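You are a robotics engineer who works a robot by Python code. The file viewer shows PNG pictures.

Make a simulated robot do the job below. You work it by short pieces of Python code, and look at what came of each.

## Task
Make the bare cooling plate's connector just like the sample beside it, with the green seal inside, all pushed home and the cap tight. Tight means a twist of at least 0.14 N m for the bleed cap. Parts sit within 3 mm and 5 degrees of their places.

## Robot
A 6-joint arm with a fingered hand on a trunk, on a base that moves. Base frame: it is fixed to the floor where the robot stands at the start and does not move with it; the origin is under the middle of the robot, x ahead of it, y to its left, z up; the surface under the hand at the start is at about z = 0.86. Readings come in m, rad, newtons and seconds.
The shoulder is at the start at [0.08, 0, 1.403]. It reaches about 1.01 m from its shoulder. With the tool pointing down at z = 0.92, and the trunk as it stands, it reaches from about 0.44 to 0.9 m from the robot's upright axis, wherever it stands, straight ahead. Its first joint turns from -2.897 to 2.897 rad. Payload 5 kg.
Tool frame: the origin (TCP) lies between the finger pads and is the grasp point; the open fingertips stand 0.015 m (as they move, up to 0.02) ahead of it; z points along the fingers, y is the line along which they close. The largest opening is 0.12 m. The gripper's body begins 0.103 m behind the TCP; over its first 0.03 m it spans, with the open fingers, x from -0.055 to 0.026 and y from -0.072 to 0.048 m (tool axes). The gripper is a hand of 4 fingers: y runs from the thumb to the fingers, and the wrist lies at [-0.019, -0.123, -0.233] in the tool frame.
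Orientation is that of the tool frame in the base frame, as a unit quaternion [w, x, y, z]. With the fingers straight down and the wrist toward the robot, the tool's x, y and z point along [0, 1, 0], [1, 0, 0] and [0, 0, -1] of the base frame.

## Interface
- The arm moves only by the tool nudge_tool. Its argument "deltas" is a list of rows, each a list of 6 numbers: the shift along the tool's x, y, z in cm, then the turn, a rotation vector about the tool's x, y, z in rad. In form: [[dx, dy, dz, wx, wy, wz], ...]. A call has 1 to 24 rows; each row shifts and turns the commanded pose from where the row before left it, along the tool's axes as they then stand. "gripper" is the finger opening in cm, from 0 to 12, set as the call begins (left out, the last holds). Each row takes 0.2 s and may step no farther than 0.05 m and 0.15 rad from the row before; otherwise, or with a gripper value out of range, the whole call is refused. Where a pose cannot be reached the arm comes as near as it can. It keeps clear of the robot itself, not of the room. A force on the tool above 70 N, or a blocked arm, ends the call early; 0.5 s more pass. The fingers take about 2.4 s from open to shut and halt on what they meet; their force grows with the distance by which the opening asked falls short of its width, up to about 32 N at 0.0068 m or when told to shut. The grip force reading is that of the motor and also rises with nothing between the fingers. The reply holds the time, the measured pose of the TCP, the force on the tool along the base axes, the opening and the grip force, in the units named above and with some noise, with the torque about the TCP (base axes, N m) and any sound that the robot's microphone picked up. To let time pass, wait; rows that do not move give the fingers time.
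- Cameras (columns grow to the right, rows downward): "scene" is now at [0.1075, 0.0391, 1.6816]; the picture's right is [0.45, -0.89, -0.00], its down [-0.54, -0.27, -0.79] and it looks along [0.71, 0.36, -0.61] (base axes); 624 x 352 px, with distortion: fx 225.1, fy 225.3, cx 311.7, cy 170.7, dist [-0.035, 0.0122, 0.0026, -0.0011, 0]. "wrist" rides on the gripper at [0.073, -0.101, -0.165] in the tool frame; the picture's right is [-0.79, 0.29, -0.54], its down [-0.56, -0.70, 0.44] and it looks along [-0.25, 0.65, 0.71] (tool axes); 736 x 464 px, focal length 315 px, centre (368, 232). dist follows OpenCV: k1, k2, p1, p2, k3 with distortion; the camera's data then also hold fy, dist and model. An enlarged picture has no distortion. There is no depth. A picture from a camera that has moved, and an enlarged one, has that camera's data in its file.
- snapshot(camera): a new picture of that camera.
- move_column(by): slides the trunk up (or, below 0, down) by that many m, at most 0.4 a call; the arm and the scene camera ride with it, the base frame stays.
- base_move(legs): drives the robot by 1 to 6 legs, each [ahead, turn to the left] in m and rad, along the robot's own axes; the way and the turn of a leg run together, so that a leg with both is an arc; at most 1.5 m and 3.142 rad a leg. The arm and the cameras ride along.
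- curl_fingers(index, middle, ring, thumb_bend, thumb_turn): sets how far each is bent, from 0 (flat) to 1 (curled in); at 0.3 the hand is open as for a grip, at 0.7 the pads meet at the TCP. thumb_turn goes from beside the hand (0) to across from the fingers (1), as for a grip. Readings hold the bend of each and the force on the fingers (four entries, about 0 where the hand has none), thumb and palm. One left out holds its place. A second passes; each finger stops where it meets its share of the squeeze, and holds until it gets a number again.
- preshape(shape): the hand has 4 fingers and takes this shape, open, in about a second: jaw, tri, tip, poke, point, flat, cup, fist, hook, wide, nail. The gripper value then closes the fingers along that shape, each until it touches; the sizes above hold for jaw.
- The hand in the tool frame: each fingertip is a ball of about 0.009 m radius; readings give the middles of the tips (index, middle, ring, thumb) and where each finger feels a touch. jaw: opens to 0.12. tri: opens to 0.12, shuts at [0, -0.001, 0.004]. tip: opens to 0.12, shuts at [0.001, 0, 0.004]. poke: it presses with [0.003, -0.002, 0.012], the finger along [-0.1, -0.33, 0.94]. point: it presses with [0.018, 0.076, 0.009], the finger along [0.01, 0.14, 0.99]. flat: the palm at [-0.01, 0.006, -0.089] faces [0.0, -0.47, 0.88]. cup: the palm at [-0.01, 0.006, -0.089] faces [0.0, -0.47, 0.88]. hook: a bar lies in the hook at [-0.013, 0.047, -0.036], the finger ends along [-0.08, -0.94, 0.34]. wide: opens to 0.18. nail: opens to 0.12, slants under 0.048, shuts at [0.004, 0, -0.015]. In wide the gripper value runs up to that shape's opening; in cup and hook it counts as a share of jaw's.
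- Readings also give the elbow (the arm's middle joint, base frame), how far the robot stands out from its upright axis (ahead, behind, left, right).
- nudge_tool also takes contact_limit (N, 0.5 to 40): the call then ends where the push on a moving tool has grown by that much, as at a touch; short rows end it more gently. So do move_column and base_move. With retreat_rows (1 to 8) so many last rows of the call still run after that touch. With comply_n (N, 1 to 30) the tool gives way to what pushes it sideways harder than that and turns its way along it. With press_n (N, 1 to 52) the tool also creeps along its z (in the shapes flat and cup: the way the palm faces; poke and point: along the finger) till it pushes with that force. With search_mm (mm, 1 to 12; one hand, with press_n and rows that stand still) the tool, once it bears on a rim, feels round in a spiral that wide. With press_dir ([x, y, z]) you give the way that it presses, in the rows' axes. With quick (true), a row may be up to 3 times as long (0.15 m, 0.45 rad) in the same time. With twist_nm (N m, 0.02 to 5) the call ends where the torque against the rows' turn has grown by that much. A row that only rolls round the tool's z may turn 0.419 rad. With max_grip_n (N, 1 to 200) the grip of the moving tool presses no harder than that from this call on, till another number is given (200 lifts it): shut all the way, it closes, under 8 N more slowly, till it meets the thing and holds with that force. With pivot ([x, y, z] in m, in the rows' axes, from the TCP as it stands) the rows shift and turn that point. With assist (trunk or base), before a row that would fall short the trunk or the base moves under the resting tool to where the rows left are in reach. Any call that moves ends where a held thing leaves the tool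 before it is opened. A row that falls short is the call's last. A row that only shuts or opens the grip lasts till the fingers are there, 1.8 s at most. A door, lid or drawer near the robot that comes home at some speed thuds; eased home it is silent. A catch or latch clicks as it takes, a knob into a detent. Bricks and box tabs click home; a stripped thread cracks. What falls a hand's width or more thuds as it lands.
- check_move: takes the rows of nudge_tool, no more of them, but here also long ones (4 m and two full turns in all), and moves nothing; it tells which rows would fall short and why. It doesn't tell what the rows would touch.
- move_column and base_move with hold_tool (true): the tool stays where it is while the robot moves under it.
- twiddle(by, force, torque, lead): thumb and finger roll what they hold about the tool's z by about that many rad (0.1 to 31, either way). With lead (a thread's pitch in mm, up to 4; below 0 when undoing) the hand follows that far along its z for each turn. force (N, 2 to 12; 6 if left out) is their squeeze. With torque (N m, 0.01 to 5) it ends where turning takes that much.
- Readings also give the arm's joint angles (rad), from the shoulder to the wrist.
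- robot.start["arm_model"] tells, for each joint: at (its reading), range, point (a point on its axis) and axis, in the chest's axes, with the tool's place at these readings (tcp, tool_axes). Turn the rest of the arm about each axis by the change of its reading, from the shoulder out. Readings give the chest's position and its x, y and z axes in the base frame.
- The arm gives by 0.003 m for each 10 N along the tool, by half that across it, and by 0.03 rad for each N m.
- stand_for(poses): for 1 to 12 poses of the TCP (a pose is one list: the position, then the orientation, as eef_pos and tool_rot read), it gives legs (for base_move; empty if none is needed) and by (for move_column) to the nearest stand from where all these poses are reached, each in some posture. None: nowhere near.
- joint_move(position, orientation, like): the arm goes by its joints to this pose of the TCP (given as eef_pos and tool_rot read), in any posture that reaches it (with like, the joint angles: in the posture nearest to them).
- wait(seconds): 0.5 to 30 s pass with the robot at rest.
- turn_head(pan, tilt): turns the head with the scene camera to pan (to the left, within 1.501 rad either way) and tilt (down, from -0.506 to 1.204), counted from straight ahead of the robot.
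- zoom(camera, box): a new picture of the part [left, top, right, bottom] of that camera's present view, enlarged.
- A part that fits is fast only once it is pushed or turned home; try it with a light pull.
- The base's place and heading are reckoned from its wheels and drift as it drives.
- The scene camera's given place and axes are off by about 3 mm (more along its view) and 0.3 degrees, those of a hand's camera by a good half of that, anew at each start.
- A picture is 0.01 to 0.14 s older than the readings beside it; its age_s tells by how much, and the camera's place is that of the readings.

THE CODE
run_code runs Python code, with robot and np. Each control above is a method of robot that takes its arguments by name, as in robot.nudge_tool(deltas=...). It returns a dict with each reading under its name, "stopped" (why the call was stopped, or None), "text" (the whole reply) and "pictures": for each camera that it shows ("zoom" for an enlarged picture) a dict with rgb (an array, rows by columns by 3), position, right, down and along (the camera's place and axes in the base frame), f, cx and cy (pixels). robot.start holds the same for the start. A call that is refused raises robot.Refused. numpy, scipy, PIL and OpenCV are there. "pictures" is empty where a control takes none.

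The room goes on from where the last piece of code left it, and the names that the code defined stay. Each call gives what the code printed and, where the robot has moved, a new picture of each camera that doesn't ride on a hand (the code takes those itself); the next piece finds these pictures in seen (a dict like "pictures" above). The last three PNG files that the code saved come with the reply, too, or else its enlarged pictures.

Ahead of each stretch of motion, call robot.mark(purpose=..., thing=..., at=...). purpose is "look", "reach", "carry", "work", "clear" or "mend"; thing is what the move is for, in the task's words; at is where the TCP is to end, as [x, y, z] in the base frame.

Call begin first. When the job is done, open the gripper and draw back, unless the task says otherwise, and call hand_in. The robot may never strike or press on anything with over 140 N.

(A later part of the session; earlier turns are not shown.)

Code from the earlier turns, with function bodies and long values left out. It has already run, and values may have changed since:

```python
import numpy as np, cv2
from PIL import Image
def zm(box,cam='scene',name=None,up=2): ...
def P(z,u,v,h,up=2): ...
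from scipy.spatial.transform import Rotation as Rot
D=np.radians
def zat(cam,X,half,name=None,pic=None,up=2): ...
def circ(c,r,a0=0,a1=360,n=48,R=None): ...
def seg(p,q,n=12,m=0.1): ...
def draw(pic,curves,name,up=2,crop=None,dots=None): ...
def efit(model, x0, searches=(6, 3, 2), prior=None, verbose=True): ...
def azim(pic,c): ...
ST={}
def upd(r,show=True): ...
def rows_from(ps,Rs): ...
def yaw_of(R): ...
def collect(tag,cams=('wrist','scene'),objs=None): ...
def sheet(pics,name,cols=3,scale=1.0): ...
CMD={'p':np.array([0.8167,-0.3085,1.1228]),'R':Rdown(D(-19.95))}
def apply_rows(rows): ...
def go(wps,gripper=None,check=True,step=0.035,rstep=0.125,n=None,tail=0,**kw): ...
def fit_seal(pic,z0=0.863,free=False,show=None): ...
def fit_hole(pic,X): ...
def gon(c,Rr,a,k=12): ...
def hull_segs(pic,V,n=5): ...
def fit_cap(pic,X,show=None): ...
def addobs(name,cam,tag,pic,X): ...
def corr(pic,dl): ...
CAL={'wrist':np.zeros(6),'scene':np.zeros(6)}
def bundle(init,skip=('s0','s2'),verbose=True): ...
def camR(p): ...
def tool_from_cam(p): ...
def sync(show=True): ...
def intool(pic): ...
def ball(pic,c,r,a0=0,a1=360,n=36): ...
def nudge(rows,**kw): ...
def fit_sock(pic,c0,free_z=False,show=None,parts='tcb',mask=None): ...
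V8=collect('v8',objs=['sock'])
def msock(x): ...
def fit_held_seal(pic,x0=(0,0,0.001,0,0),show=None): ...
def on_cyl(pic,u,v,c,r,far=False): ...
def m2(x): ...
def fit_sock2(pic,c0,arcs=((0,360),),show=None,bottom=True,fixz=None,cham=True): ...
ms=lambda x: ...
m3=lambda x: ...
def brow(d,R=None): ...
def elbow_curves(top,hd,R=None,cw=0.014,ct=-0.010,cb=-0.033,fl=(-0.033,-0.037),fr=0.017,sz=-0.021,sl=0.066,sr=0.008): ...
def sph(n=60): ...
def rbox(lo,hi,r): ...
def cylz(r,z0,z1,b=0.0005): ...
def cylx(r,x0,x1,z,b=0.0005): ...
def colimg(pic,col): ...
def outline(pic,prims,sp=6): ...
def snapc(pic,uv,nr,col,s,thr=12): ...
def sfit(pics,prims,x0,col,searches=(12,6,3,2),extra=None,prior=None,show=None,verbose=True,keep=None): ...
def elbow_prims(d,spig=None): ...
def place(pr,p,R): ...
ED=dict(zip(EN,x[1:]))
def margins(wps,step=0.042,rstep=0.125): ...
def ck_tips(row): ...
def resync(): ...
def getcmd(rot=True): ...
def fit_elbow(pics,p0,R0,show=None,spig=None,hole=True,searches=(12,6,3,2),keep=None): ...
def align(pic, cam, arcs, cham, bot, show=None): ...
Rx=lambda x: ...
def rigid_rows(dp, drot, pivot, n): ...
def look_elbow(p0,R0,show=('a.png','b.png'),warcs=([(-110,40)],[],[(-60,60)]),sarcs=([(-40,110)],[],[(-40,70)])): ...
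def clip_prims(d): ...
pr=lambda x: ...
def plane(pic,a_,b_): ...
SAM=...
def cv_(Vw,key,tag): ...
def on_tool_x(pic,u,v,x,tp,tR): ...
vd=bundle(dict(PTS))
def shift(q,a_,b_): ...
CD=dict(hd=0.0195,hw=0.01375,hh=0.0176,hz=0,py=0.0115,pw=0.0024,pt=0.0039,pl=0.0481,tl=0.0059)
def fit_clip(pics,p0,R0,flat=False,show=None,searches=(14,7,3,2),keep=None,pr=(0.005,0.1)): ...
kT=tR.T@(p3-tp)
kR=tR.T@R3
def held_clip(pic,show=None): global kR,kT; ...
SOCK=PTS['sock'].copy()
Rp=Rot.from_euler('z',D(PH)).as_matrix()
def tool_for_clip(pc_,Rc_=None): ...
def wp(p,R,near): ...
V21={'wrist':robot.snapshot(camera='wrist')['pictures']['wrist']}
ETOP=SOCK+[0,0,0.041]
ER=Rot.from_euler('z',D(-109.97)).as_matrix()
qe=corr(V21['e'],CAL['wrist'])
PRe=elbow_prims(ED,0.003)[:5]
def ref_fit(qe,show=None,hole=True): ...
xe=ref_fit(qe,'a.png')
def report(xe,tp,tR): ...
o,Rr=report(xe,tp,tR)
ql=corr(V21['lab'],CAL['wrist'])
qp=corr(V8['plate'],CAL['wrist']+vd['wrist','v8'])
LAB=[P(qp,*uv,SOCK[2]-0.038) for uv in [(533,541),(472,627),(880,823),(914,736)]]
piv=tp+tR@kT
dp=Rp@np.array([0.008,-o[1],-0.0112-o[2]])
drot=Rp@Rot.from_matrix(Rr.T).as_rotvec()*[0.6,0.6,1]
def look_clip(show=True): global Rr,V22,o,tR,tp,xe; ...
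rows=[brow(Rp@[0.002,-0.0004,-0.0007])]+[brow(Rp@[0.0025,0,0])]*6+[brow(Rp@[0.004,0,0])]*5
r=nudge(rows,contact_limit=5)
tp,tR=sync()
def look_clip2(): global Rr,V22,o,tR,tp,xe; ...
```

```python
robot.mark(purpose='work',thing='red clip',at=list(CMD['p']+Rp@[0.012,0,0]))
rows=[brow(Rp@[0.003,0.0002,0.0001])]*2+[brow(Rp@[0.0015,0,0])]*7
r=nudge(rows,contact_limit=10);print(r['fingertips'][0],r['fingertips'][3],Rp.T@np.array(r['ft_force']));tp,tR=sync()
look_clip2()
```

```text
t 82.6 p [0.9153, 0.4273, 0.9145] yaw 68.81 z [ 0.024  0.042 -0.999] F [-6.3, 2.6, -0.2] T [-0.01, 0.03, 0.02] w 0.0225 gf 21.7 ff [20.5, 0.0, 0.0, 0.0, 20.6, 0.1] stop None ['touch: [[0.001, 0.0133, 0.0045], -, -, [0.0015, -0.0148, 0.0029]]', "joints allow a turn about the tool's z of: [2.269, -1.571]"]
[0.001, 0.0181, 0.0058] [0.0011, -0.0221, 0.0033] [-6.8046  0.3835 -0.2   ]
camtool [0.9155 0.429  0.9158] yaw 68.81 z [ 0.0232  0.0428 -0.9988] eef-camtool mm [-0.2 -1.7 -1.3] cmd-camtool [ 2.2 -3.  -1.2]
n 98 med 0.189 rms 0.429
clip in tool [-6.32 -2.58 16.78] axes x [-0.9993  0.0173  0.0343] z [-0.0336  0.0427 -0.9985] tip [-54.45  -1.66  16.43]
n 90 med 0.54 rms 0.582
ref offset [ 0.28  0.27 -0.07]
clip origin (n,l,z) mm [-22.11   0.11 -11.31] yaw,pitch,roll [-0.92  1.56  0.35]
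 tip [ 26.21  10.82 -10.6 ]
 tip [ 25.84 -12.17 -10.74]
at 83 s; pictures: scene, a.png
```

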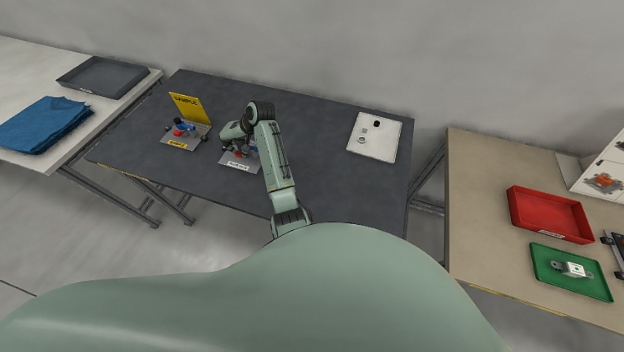

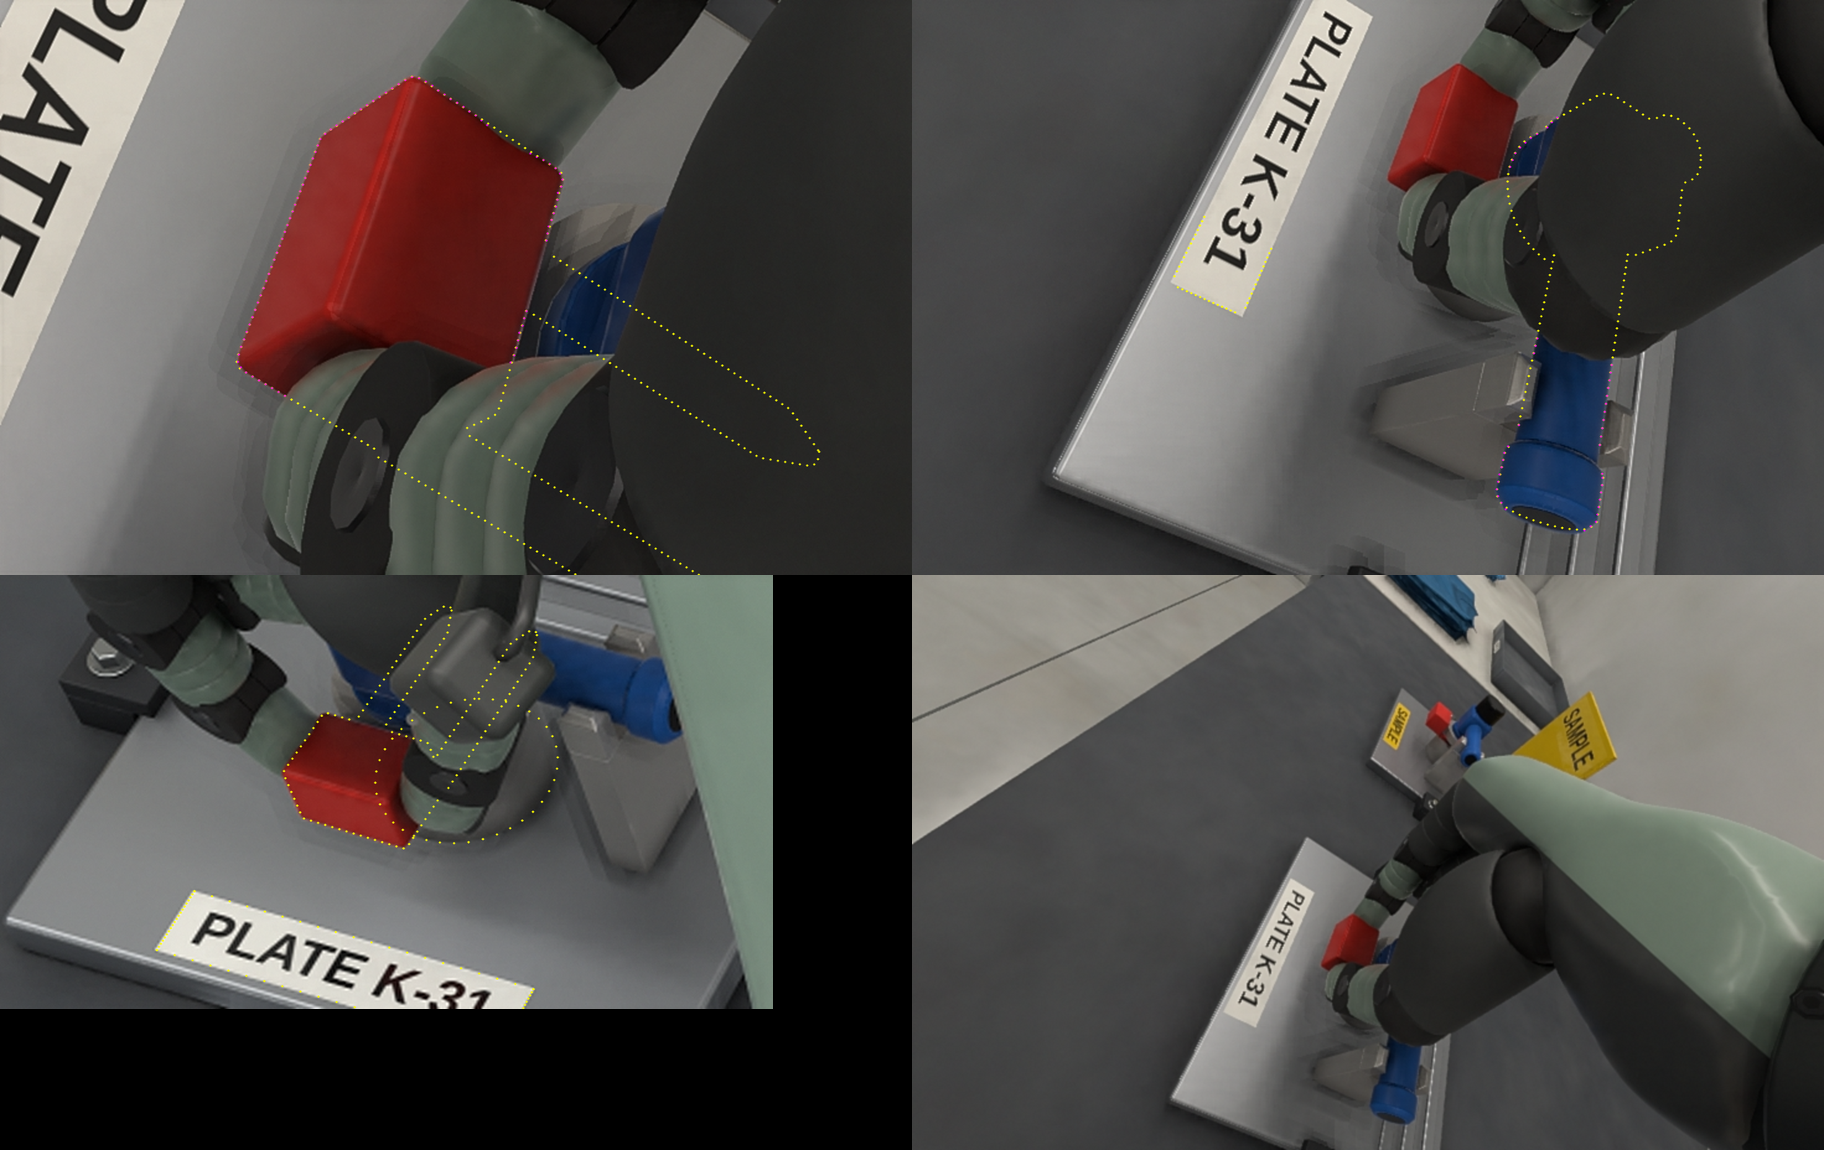

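```python
smw=zat('wrist',SAM+Rp@[-0.012,0,0.012],0.05);sms=zat('scene',SAM+Rp@[-0.012,-0.008,0.008],0.05)
qsw=corr(smw,CAL['wrist']);qss=corr(sms,CAL['scene'])
PRs=elbow_prims(ED,0.003);PRs=[PRs[0],PRs[2],PRs[3],PRs[4]];Rs9=Rot.from_euler('z',D(-109.2)).as_matrix()
out=[]
for q_ in (qsw,qss):
    d=SAM-q_['position'];d/=np.linalg.norm(d);e1=np.cross(d,[0,0,1]);e1/=np.linalg.norm(e1);e2=np.cross(d,e1)
    x=sfit([q_],lambda x:place(PRs,SAM+[0,0,0.041]+x[0]*e1+x[1]*e2,Rs9),[0,0],'b',(14,6,3,2));print(x*1000)
    q_=dict(q_);q_['position']=q_['position']-x[0]*e1-x[1]*e2;out.append(q_)
CPR=clip_prims(CD)[:1]
xc=sfit(out,lambda x:place(CPR,SAM+Rp@x[:3],Rp),[-0.023,0,-0.0115],'r',(8,4,2),show=['a.png','b.png'])
print('sample clip origin (n,l,z)',(1000*xc).round(2))
SAMV=out
```

```text
n 80 med 0.427 rms 0.594
[0.9676 0.0165]
n 87 med 0.273 rms 0.543
[0.14   0.0777]
n 124 med 0.193 rms 0.315
sample clip origin (n,l,z) [-23.22   0.18 -11.86]
at 83 s; pictures: a.png, b.png
```

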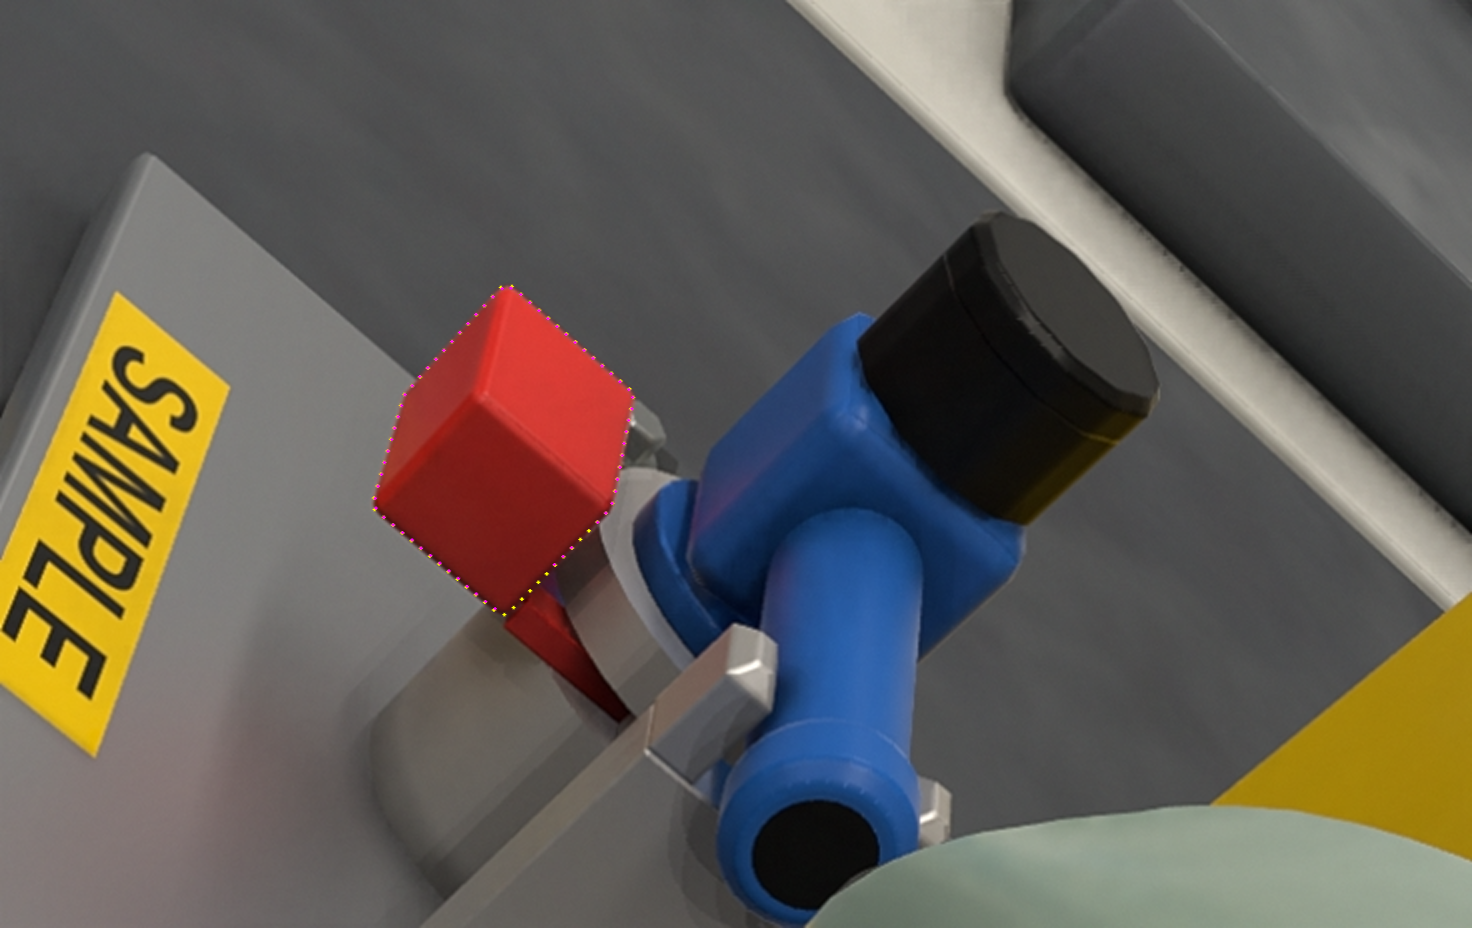

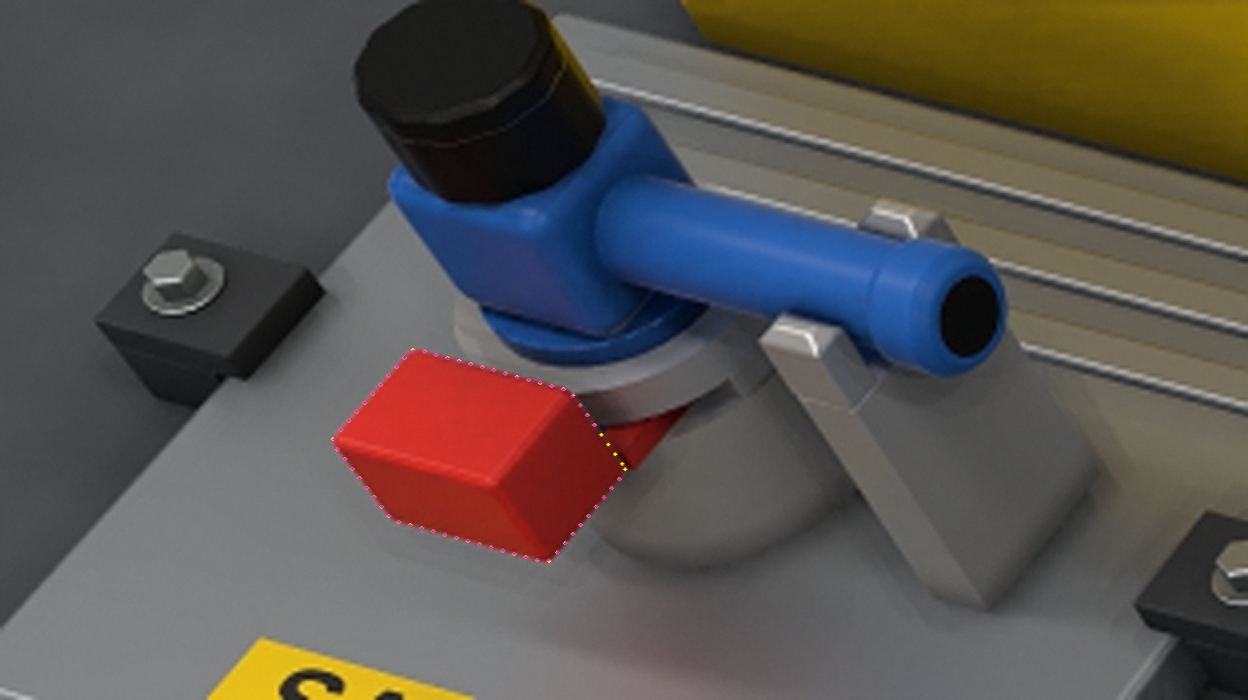

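```python
robot.mark(purpose='work',thing='red clip',at=list(tp+Rp@[0.001,0,0]))
r=nudge([brow(Rp@[0.0013,0,0])]*3+[[0]*6]*2);print(r['fingertips'][0],r['fingertips'][3],Rp.T@np.array(r['ft_force']));tp,tR=sync()
look_clip2()
```

```text
t 83.6 p [0.9151, 0.4268, 0.9154] yaw 68.92 z [ 0.022  0.043 -0.999] F [-11.5, 3.8, -1.7] T [0.03, 0.07, 0.02] w 0.0225 gf 22.1 ff [20.6, 0.0, 0.1, 0.1, 20.8, 0.0] stop None ['mean force: [-11.49, 4.11, -1.02]', 'touch: [[0.0008, 0.0128, 0.0042], -, -, [0.002, -0.0151, 0.0032]]', "joints allow a turn about the tool's z of: [2.443, -1.571]"]
[0.001, 0.0181, 0.0058] [0.0017, -0.0225, 0.0029] [-12.11    -0.1933  -1.7   ]
camtool [0.9157 0.4304 0.916 ] yaw 69.01 z [ 0.021   0.0441 -0.9988] eef-camtool mm [-0.6 -3.6 -0.6] cmd-camtool [ 5.7 -5.7 -1.5]
n 96 med 0.177 rms 0.413
clip in tool [-5.58 -2.81 16.77] axes x [-0.9994  0.0068  0.0329] z [-0.0325  0.0438 -0.9985] tip [-53.71  -2.4   16.36]
n 88 med 0.521 rms 0.571
ref offset [-0.81  1.4   0.2 ]
clip origin (n,l,z) mm [-22.07   0.19 -11.33] yaw,pitch,roll [-1.32  1.65  0.29]
 tip [ 26.31  10.57 -10.7 ]
 tip [ 25.78 -12.43 -10.82]
at 84 s; pictures: scene, a.png
```

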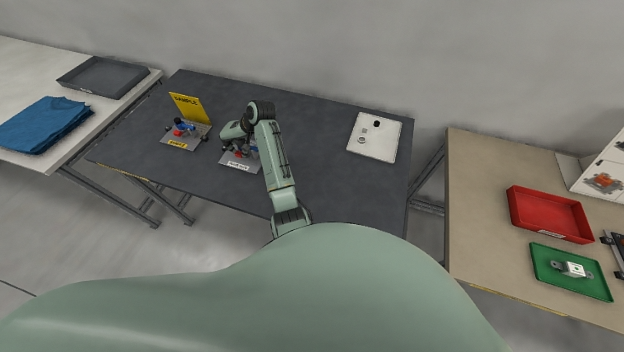

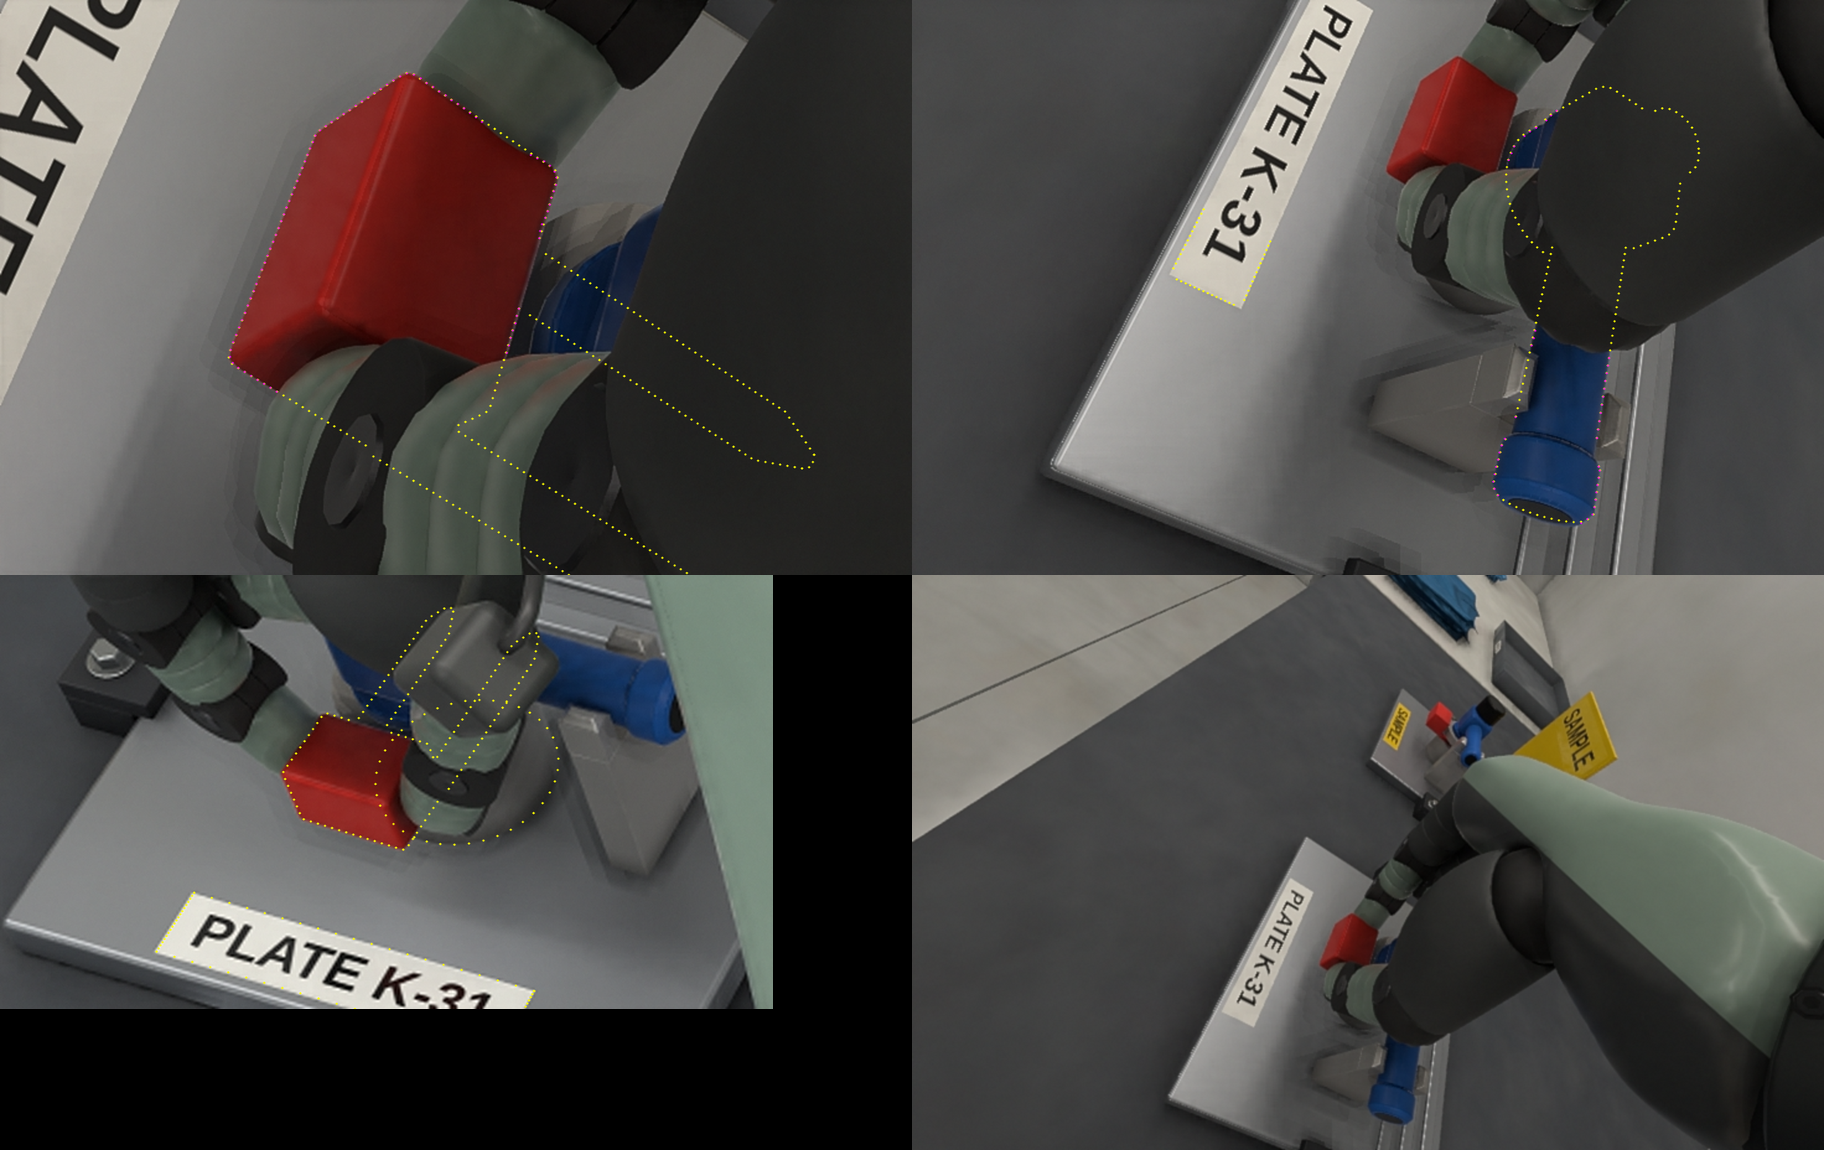

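```python
robot.mark(purpose='work',thing='red clip',at=list(tp-Rp@[0.002,0,0]))
r=nudge([brow(Rp@[-0.003,0,0])]*2+[brow(Rp@[-0.00185,0,0])]*2+[[0]*6]*3);print(r['fingertips'][0],r['fingertips'][3],Rp.T@np.array(r['mean force']));tp,tR=sync()
look_clip2()
```

```text
t 85.1 p [0.9125, 0.4268, 0.9155] yaw 68.70 z [ 0.029  0.043 -0.999] F [1.4, 0.1, -2.2] T [0.0, 0.0, 0.0] w 0.0224 gf 22.4 ff [20.4, 0.1, 0.0, 0.0, 20.6, 0.0] stop None ['mean force: [0.28, -0.34, -2.32]', 'touch: [[0.0014, 0.013, 0.0043], -, -, [-0.0005, -0.0161, 0.0036]]', "joints allow a turn about the tool's z of: [2.269, -1.745]"]
[0.0008, 0.0188, 0.0045] [-0.001, -0.0215, 0.0031] [ 0.3762 -0.229  -2.32  ]
camtool [0.9129 0.4285 0.9159] yaw 68.60 z [ 0.0278  0.0411 -0.9988] eef-camtool mm [-0.4 -1.7 -0.4] cmd-camtool [-0.7 -0.5 -1.4]
n 97 med 0.148 rms 0.381
clip in tool [-7.23 -2.36 16.81] axes x [-0.9984  0.0428  0.038 ] z [-0.0359  0.0474 -0.9982] tip [-55.32  -0.21  16.64]
n 87 med 0.504 rms 0.547
ref offset [ 0.65 -1.01 -0.02]
clip origin (n,l,z) mm [-23.75   0.14 -11.18] yaw,pitch,roll [0.32 1.43 0.12]
 tip [ 24.32  11.91 -10.41]
 tip [ 24.45 -11.09 -10.45]
at 85 s; pictures: scene, a.png
```

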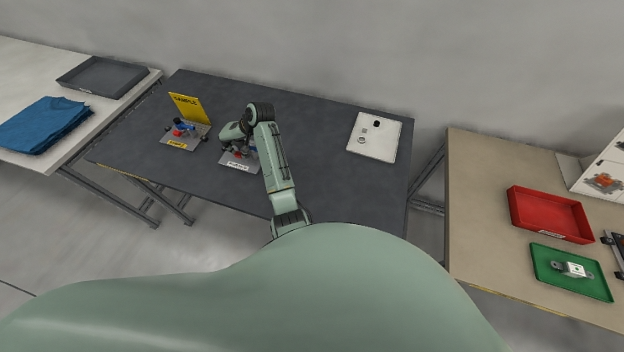

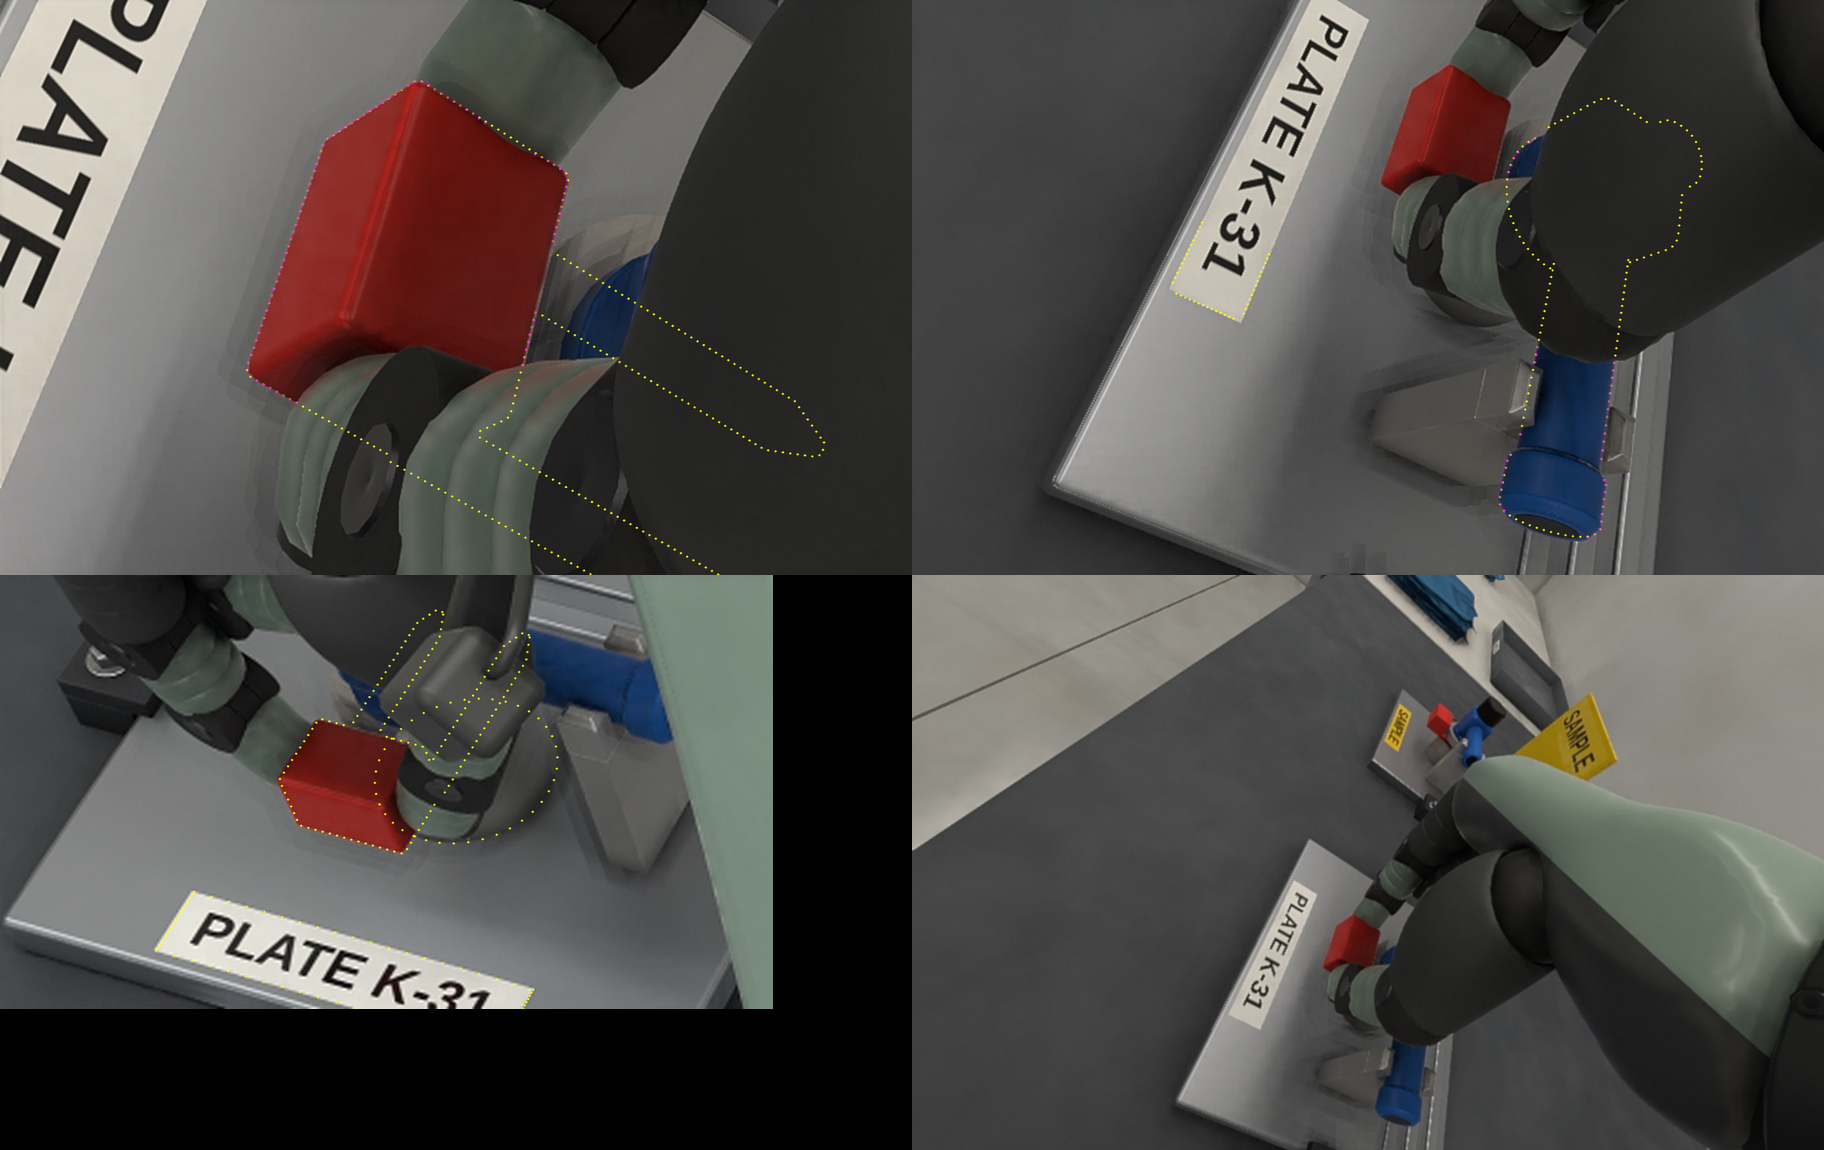

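```python
robot.mark(purpose='work',thing='red clip',at=list(tp+Rp@[0.004,0,0]))
rows=[brow(Rp@[0.0015,0,-0.0006])]+[brow(Rp@[0.002,0,0])]*8+[[0]*6]*2
r=nudge(rows,contact_limit=24);print(r['fingertips'][0],r['fingertips'][3],Rp.T@np.array(r['ft_force']));tp,tR=sync()
look_clip2()
```

```text
t 87.5 p [0.9216, 0.4261, 0.9148] yaw 69.14 z [ 0.022  0.041 -0.999] F [-17.0, 7.8, 0.2] T [0.04, 0.07, 0.07] w 0.0224 gf 22.0 ff [20.5, 0.0, 0.1, 0.1, 20.6, 0.1] stop None ['mean force: [-17.12, 6.98, 0.87]', 'touch: [[0.0017, 0.0136, 0.0037], -, -, [0.007, -0.0153, 0.0037]]', "joints allow a turn about the tool's z of: [2.443, -1.396]"]
[0.0009, 0.0181, 0.0042] [0.0076, -0.0225, 0.0022] [-18.6196   1.7754   0.2   ]
camtool [0.9216 0.4273 0.9143] yaw 69.27 z [ 0.0201  0.0449 -0.9988] eef-camtool mm [-0.  -1.2  0.5] cmd-camtool [ 7.1 -5.1 -0.4]
n 25 med 0.524 rms 0.642
clip in tool [-5.88 -4.1  16.95] axes x [-0.9958 -0.0656  0.0643] z [-0.0652  0.0131 -0.9978] tip [-53.91  -7.23  18.05]
n 95 med 0.525 rms 0.558
ref offset [ 0.59 -0.5  -1.53]
clip origin (n,l,z) mm [-16.56  -0.15 -11.57] yaw,pitch,roll [-5.12  3.7   1.83]
 tip [ 32.42   6.94 -12.36]
 tip [ 30.32 -15.95 -13.1 ]
at 88 s; pictures: scene, a.png
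```

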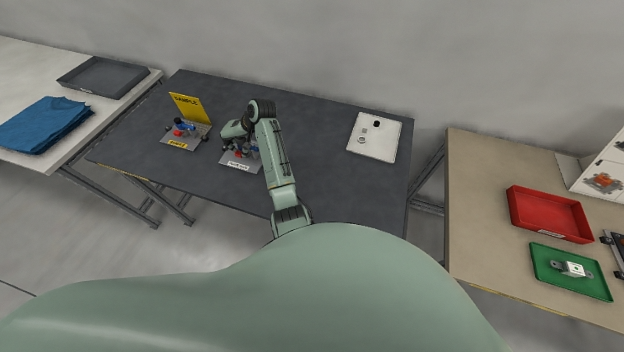

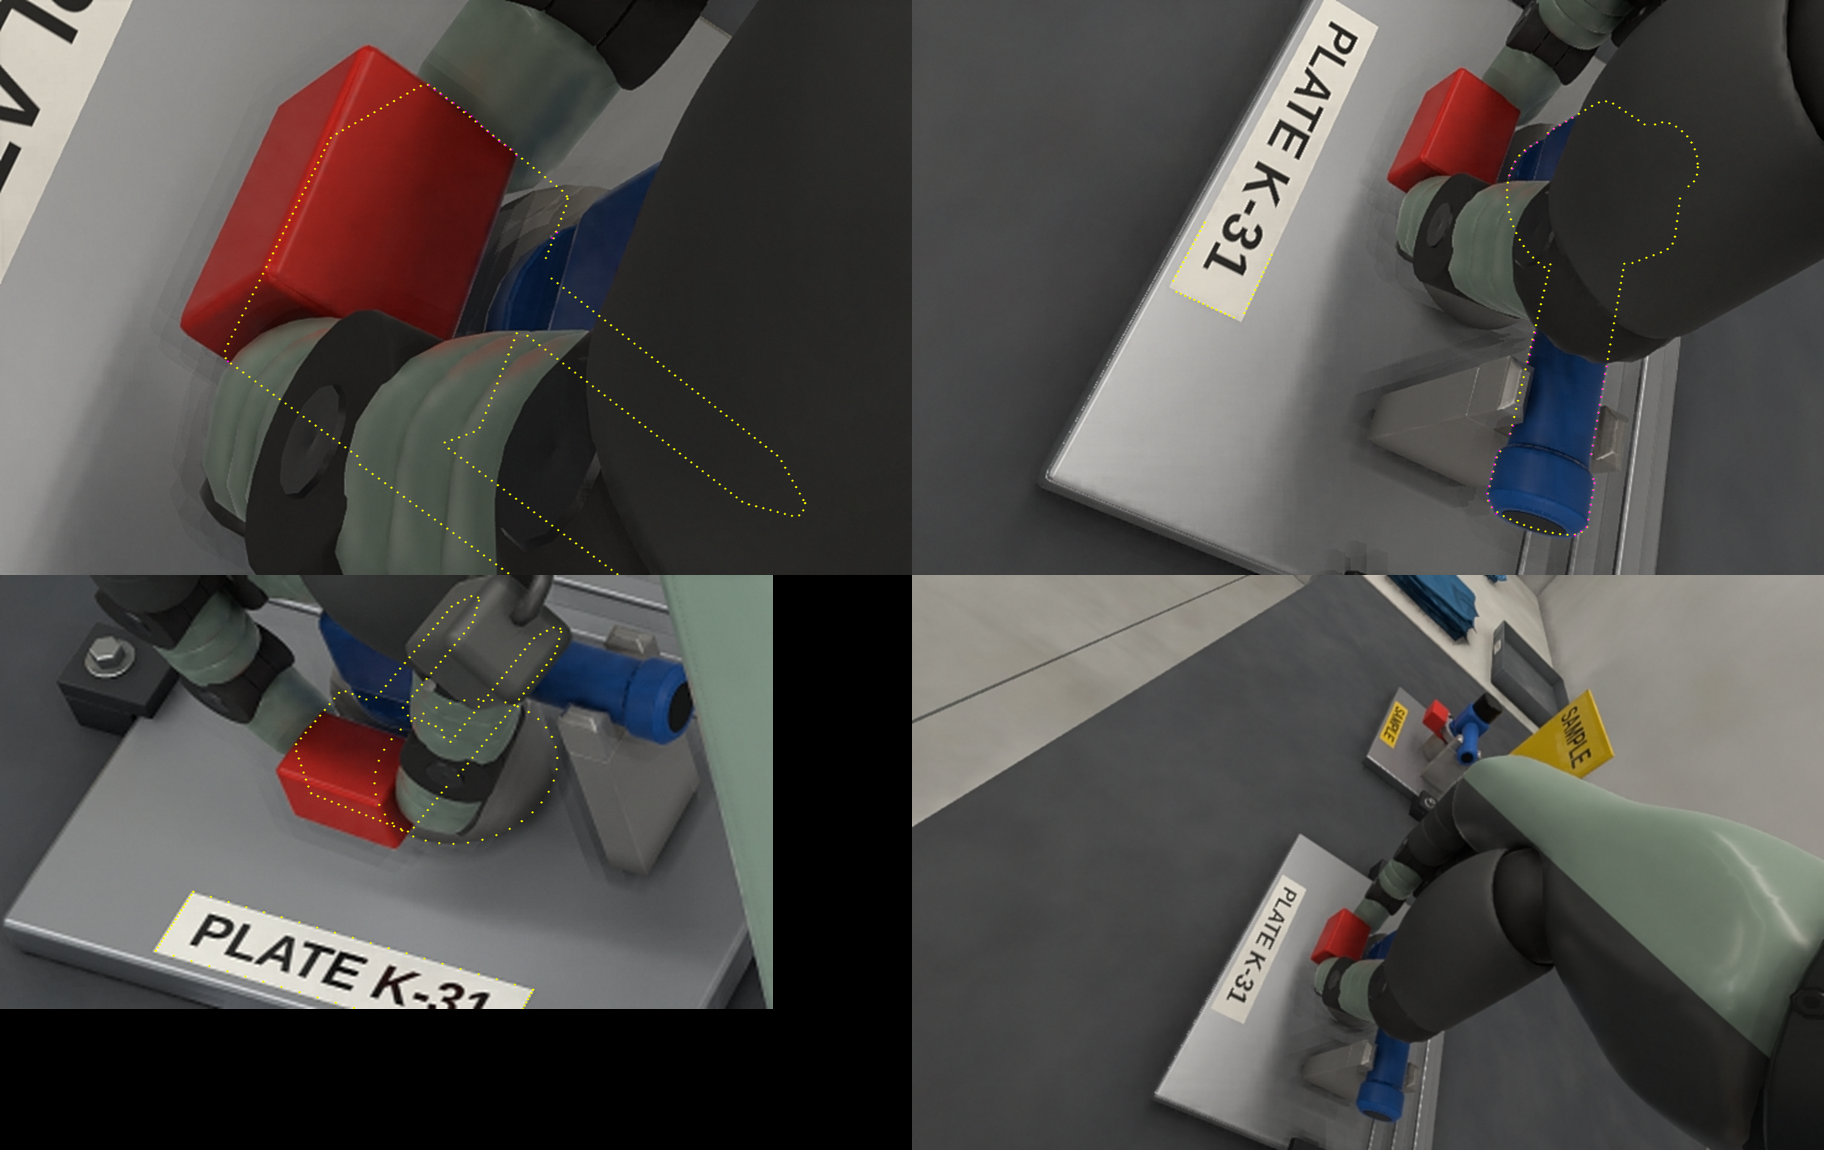

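```python
def clip_world(qw_list,o0,Rr0,show=None):
    PR=clip_prims(CD)[:1];Rx=lambda x:Rp@Rot.from_rotvec(x[3:]).as_matrix()@Rr0
    x0=np.r_[o0,0,0,0]
    x=sfit(qw_list,lambda x:place(PR,SOCK+Rp@x[:3],Rx(x)),x0,'r',(16,8,4,2),prior=lambda x:(x-x0)/([0.003]*3+[0.06]*3),show=show)
    Rr=Rp.T@Rx(x);print('clip origin (n,l,z) mm',(1000*x[:3]).round(2),'yaw,pitch,roll',np.degrees(Rot.from_matrix(Rr).as_euler('ZYX')).round(2));return x[:3],Rr
def scene_on_label(pic):
    q=corr(pic,CAL['scene'])
    x=efit(lambda x:[(q,seg(LAB[i]+[x[0],x[1],0],LAB[(i+1)%4]+[x[0],x[1],0],16)) for i in range(4)],[0,0],(5,2),verbose=False)
    q=dict(q);q['position']=q['position']-[x[0],x[1],0];print('scene label shift',(1000*x).round(2));return q
qh=corr(V22['held'],CAL['wrist']);qh['position']=qh['position']-xe
qs=scene_on_label(V22['s'])
o,Rr=clip_world([qh,qs],[-0.0222,0.0005,-0.0113],Rot.from_euler('z',D(-3)).as_matrix(),['a.png','b.png'])
ft=np.array(ST['r']['fingertips'])
for i in (0,3): print(1000*Rr.T@(Rp.T@(tp+tR@ft[i]-xe-SOCK)-o))
```

```text
scene label shift [-0.11  0.43]
n 155 med 0.164 rms 0.392
clip origin (n,l,z) mm [-22.11   0.94 -11.36] yaw,pitch,roll [-3.18  1.45  0.3 ]
[-2.1845 20.6325 13.4393]
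[ -7.7109 -20.1929  13.4963]
at 88 s; pictures: a.png, b.png
```

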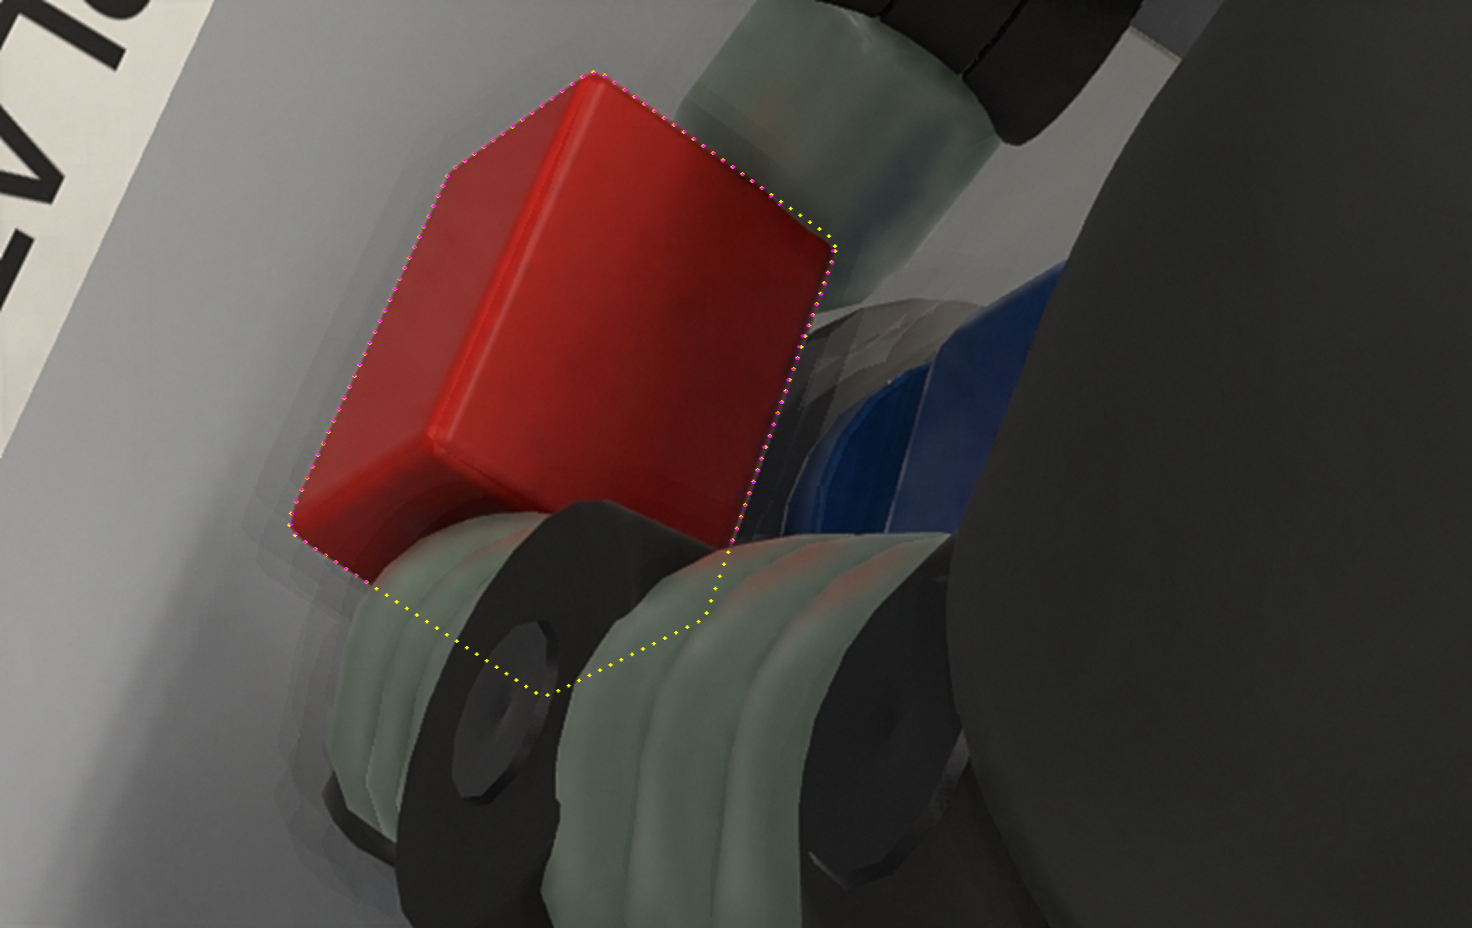

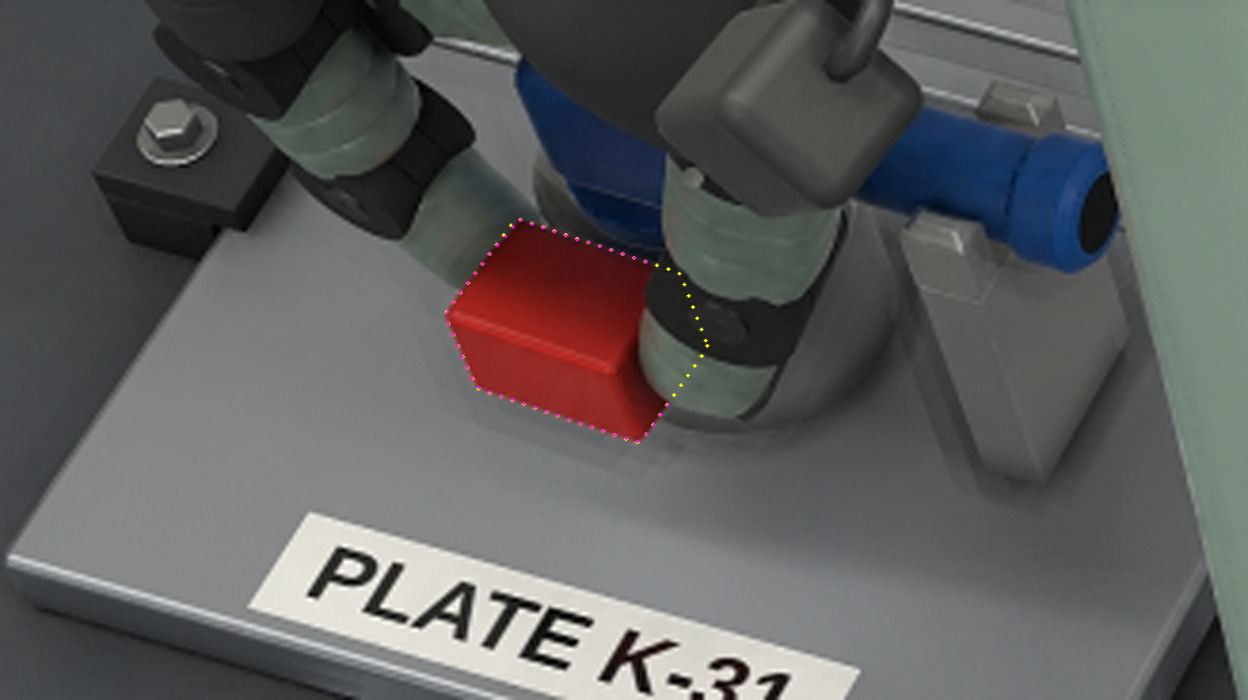

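```python
piv=SOCK+Rp@[-0.027,0.001,0]+(CMD['p']-tp)
rows,Rn=rigid_rows(Rp@[-0.0108,0.0005,0],[0,0,D(-5.5)],piv,5)
robot.mark(purpose='work',thing='red clip',at=list(tp+Rp@[-0.004,0,0]))
r=nudge(rows+[[0]*6]*2);print(r['fingertips'][0],r['fingertips'][3],Rp.T@np.array(r['mean force']));tp,tR=sync()
def look_clip3(o0,Rr0):
    global V22,tp,tR,xe
    V22={'wrist':robot.snapshot(camera='wrist')['pictures']['wrist']};tp,tR=tool_from_cam(V22['wrist'])
    V22['held']=zat('wrist',SOCK+Rp@[-0.03,0,-0.002],0.028,pic=V22['wrist'])
    V22['e']=zat('wrist',SOCK+Rp@[-0.035,-0.035,-0.012],0.062,pic=V22['wrist']);qe=corr(V22['e'],CAL['wrist'])
    ex=lambda x:[(qe,seg(LAB[2]+x,LAB[3]+x,14)),(qe,seg(LAB[2]+x,LAB[2]*0.8+LAB[1]*0.2+x,14)),(qe,seg(LAB[3]+x,LAB[3]*0.8+LAB[0]*0.2+x,14))]
    xe=sfit([qe],lambda x:place(PRe,ETOP+x[:3],ER),[0,0,0],'b',(10,6,3,2),extra=ex,prior=lambda x:x/0.002)
    qh=corr(V22['held'],CAL['wrist']);qh['position']=qh['position']-xe
    V22['s']=zat('scene',SOCK+Rp@[-0.03,0,0],0.05);qs=scene_on_label(V22['s'])
    o,Rr=clip_world([qh,qs],o0,Rr0,['a.png','b.png'])
    ft=np.array(ST['r']['fingertips'])
    for i in (0,3): print((1000*Rr.T@(Rp.T@(tp+tR@ft[i]-xe-SOCK)-o)).round(1))
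    return o,Rr
o,Rr=look_clip3([-0.0222,0.0003,-0.0113],np.eye(3))
```

```text
t 89.0 p [0.9192, 0.427, 0.9175] yaw 63.52 z [ 0.028  0.039 -0.999] F [-2.0, 1.8, 0.2] T [0.05, -0.01, 0.1] w 0.022 gf 21.9 ff [21.8, 0.0, 0.0, 0.1, 20.7, 0.0] stop None ['mean force: [-1.85, 1.88, -0.42]', 'touch: [[0.0006, 0.0135, 0.0053], -, -, [0.0039, -0.0152, 0.0042]]', "joints allow a turn about the tool's z of: [2.269, -1.745]"]
[0.0017, 0.0192, 0.0055] [0.0043, -0.022, 0.0034] [-2.3654  1.167  -0.42  ]
camtool [0.9192 0.4285 0.9152] yaw 63.46 z [ 0.0291  0.0383 -0.9988] eef-camtool mm [ 0.  -1.5  2.3] cmd-camtool [-0.5 -2.8 -1.2]
n 92 med 0.501 rms 0.538
scene label shift [0.12 0.41]
n 142 med 0.288 rms 0.497
clip origin (n,l,z) mm [-21.88   1.4  -11.55] yaw,pitch,roll [-3.39  1.07  0.42]
[-3.6 20.9 12.6]
[ -9.1 -20.   12.9]
at 89 s; pictures: scene, a.png, b.png
```

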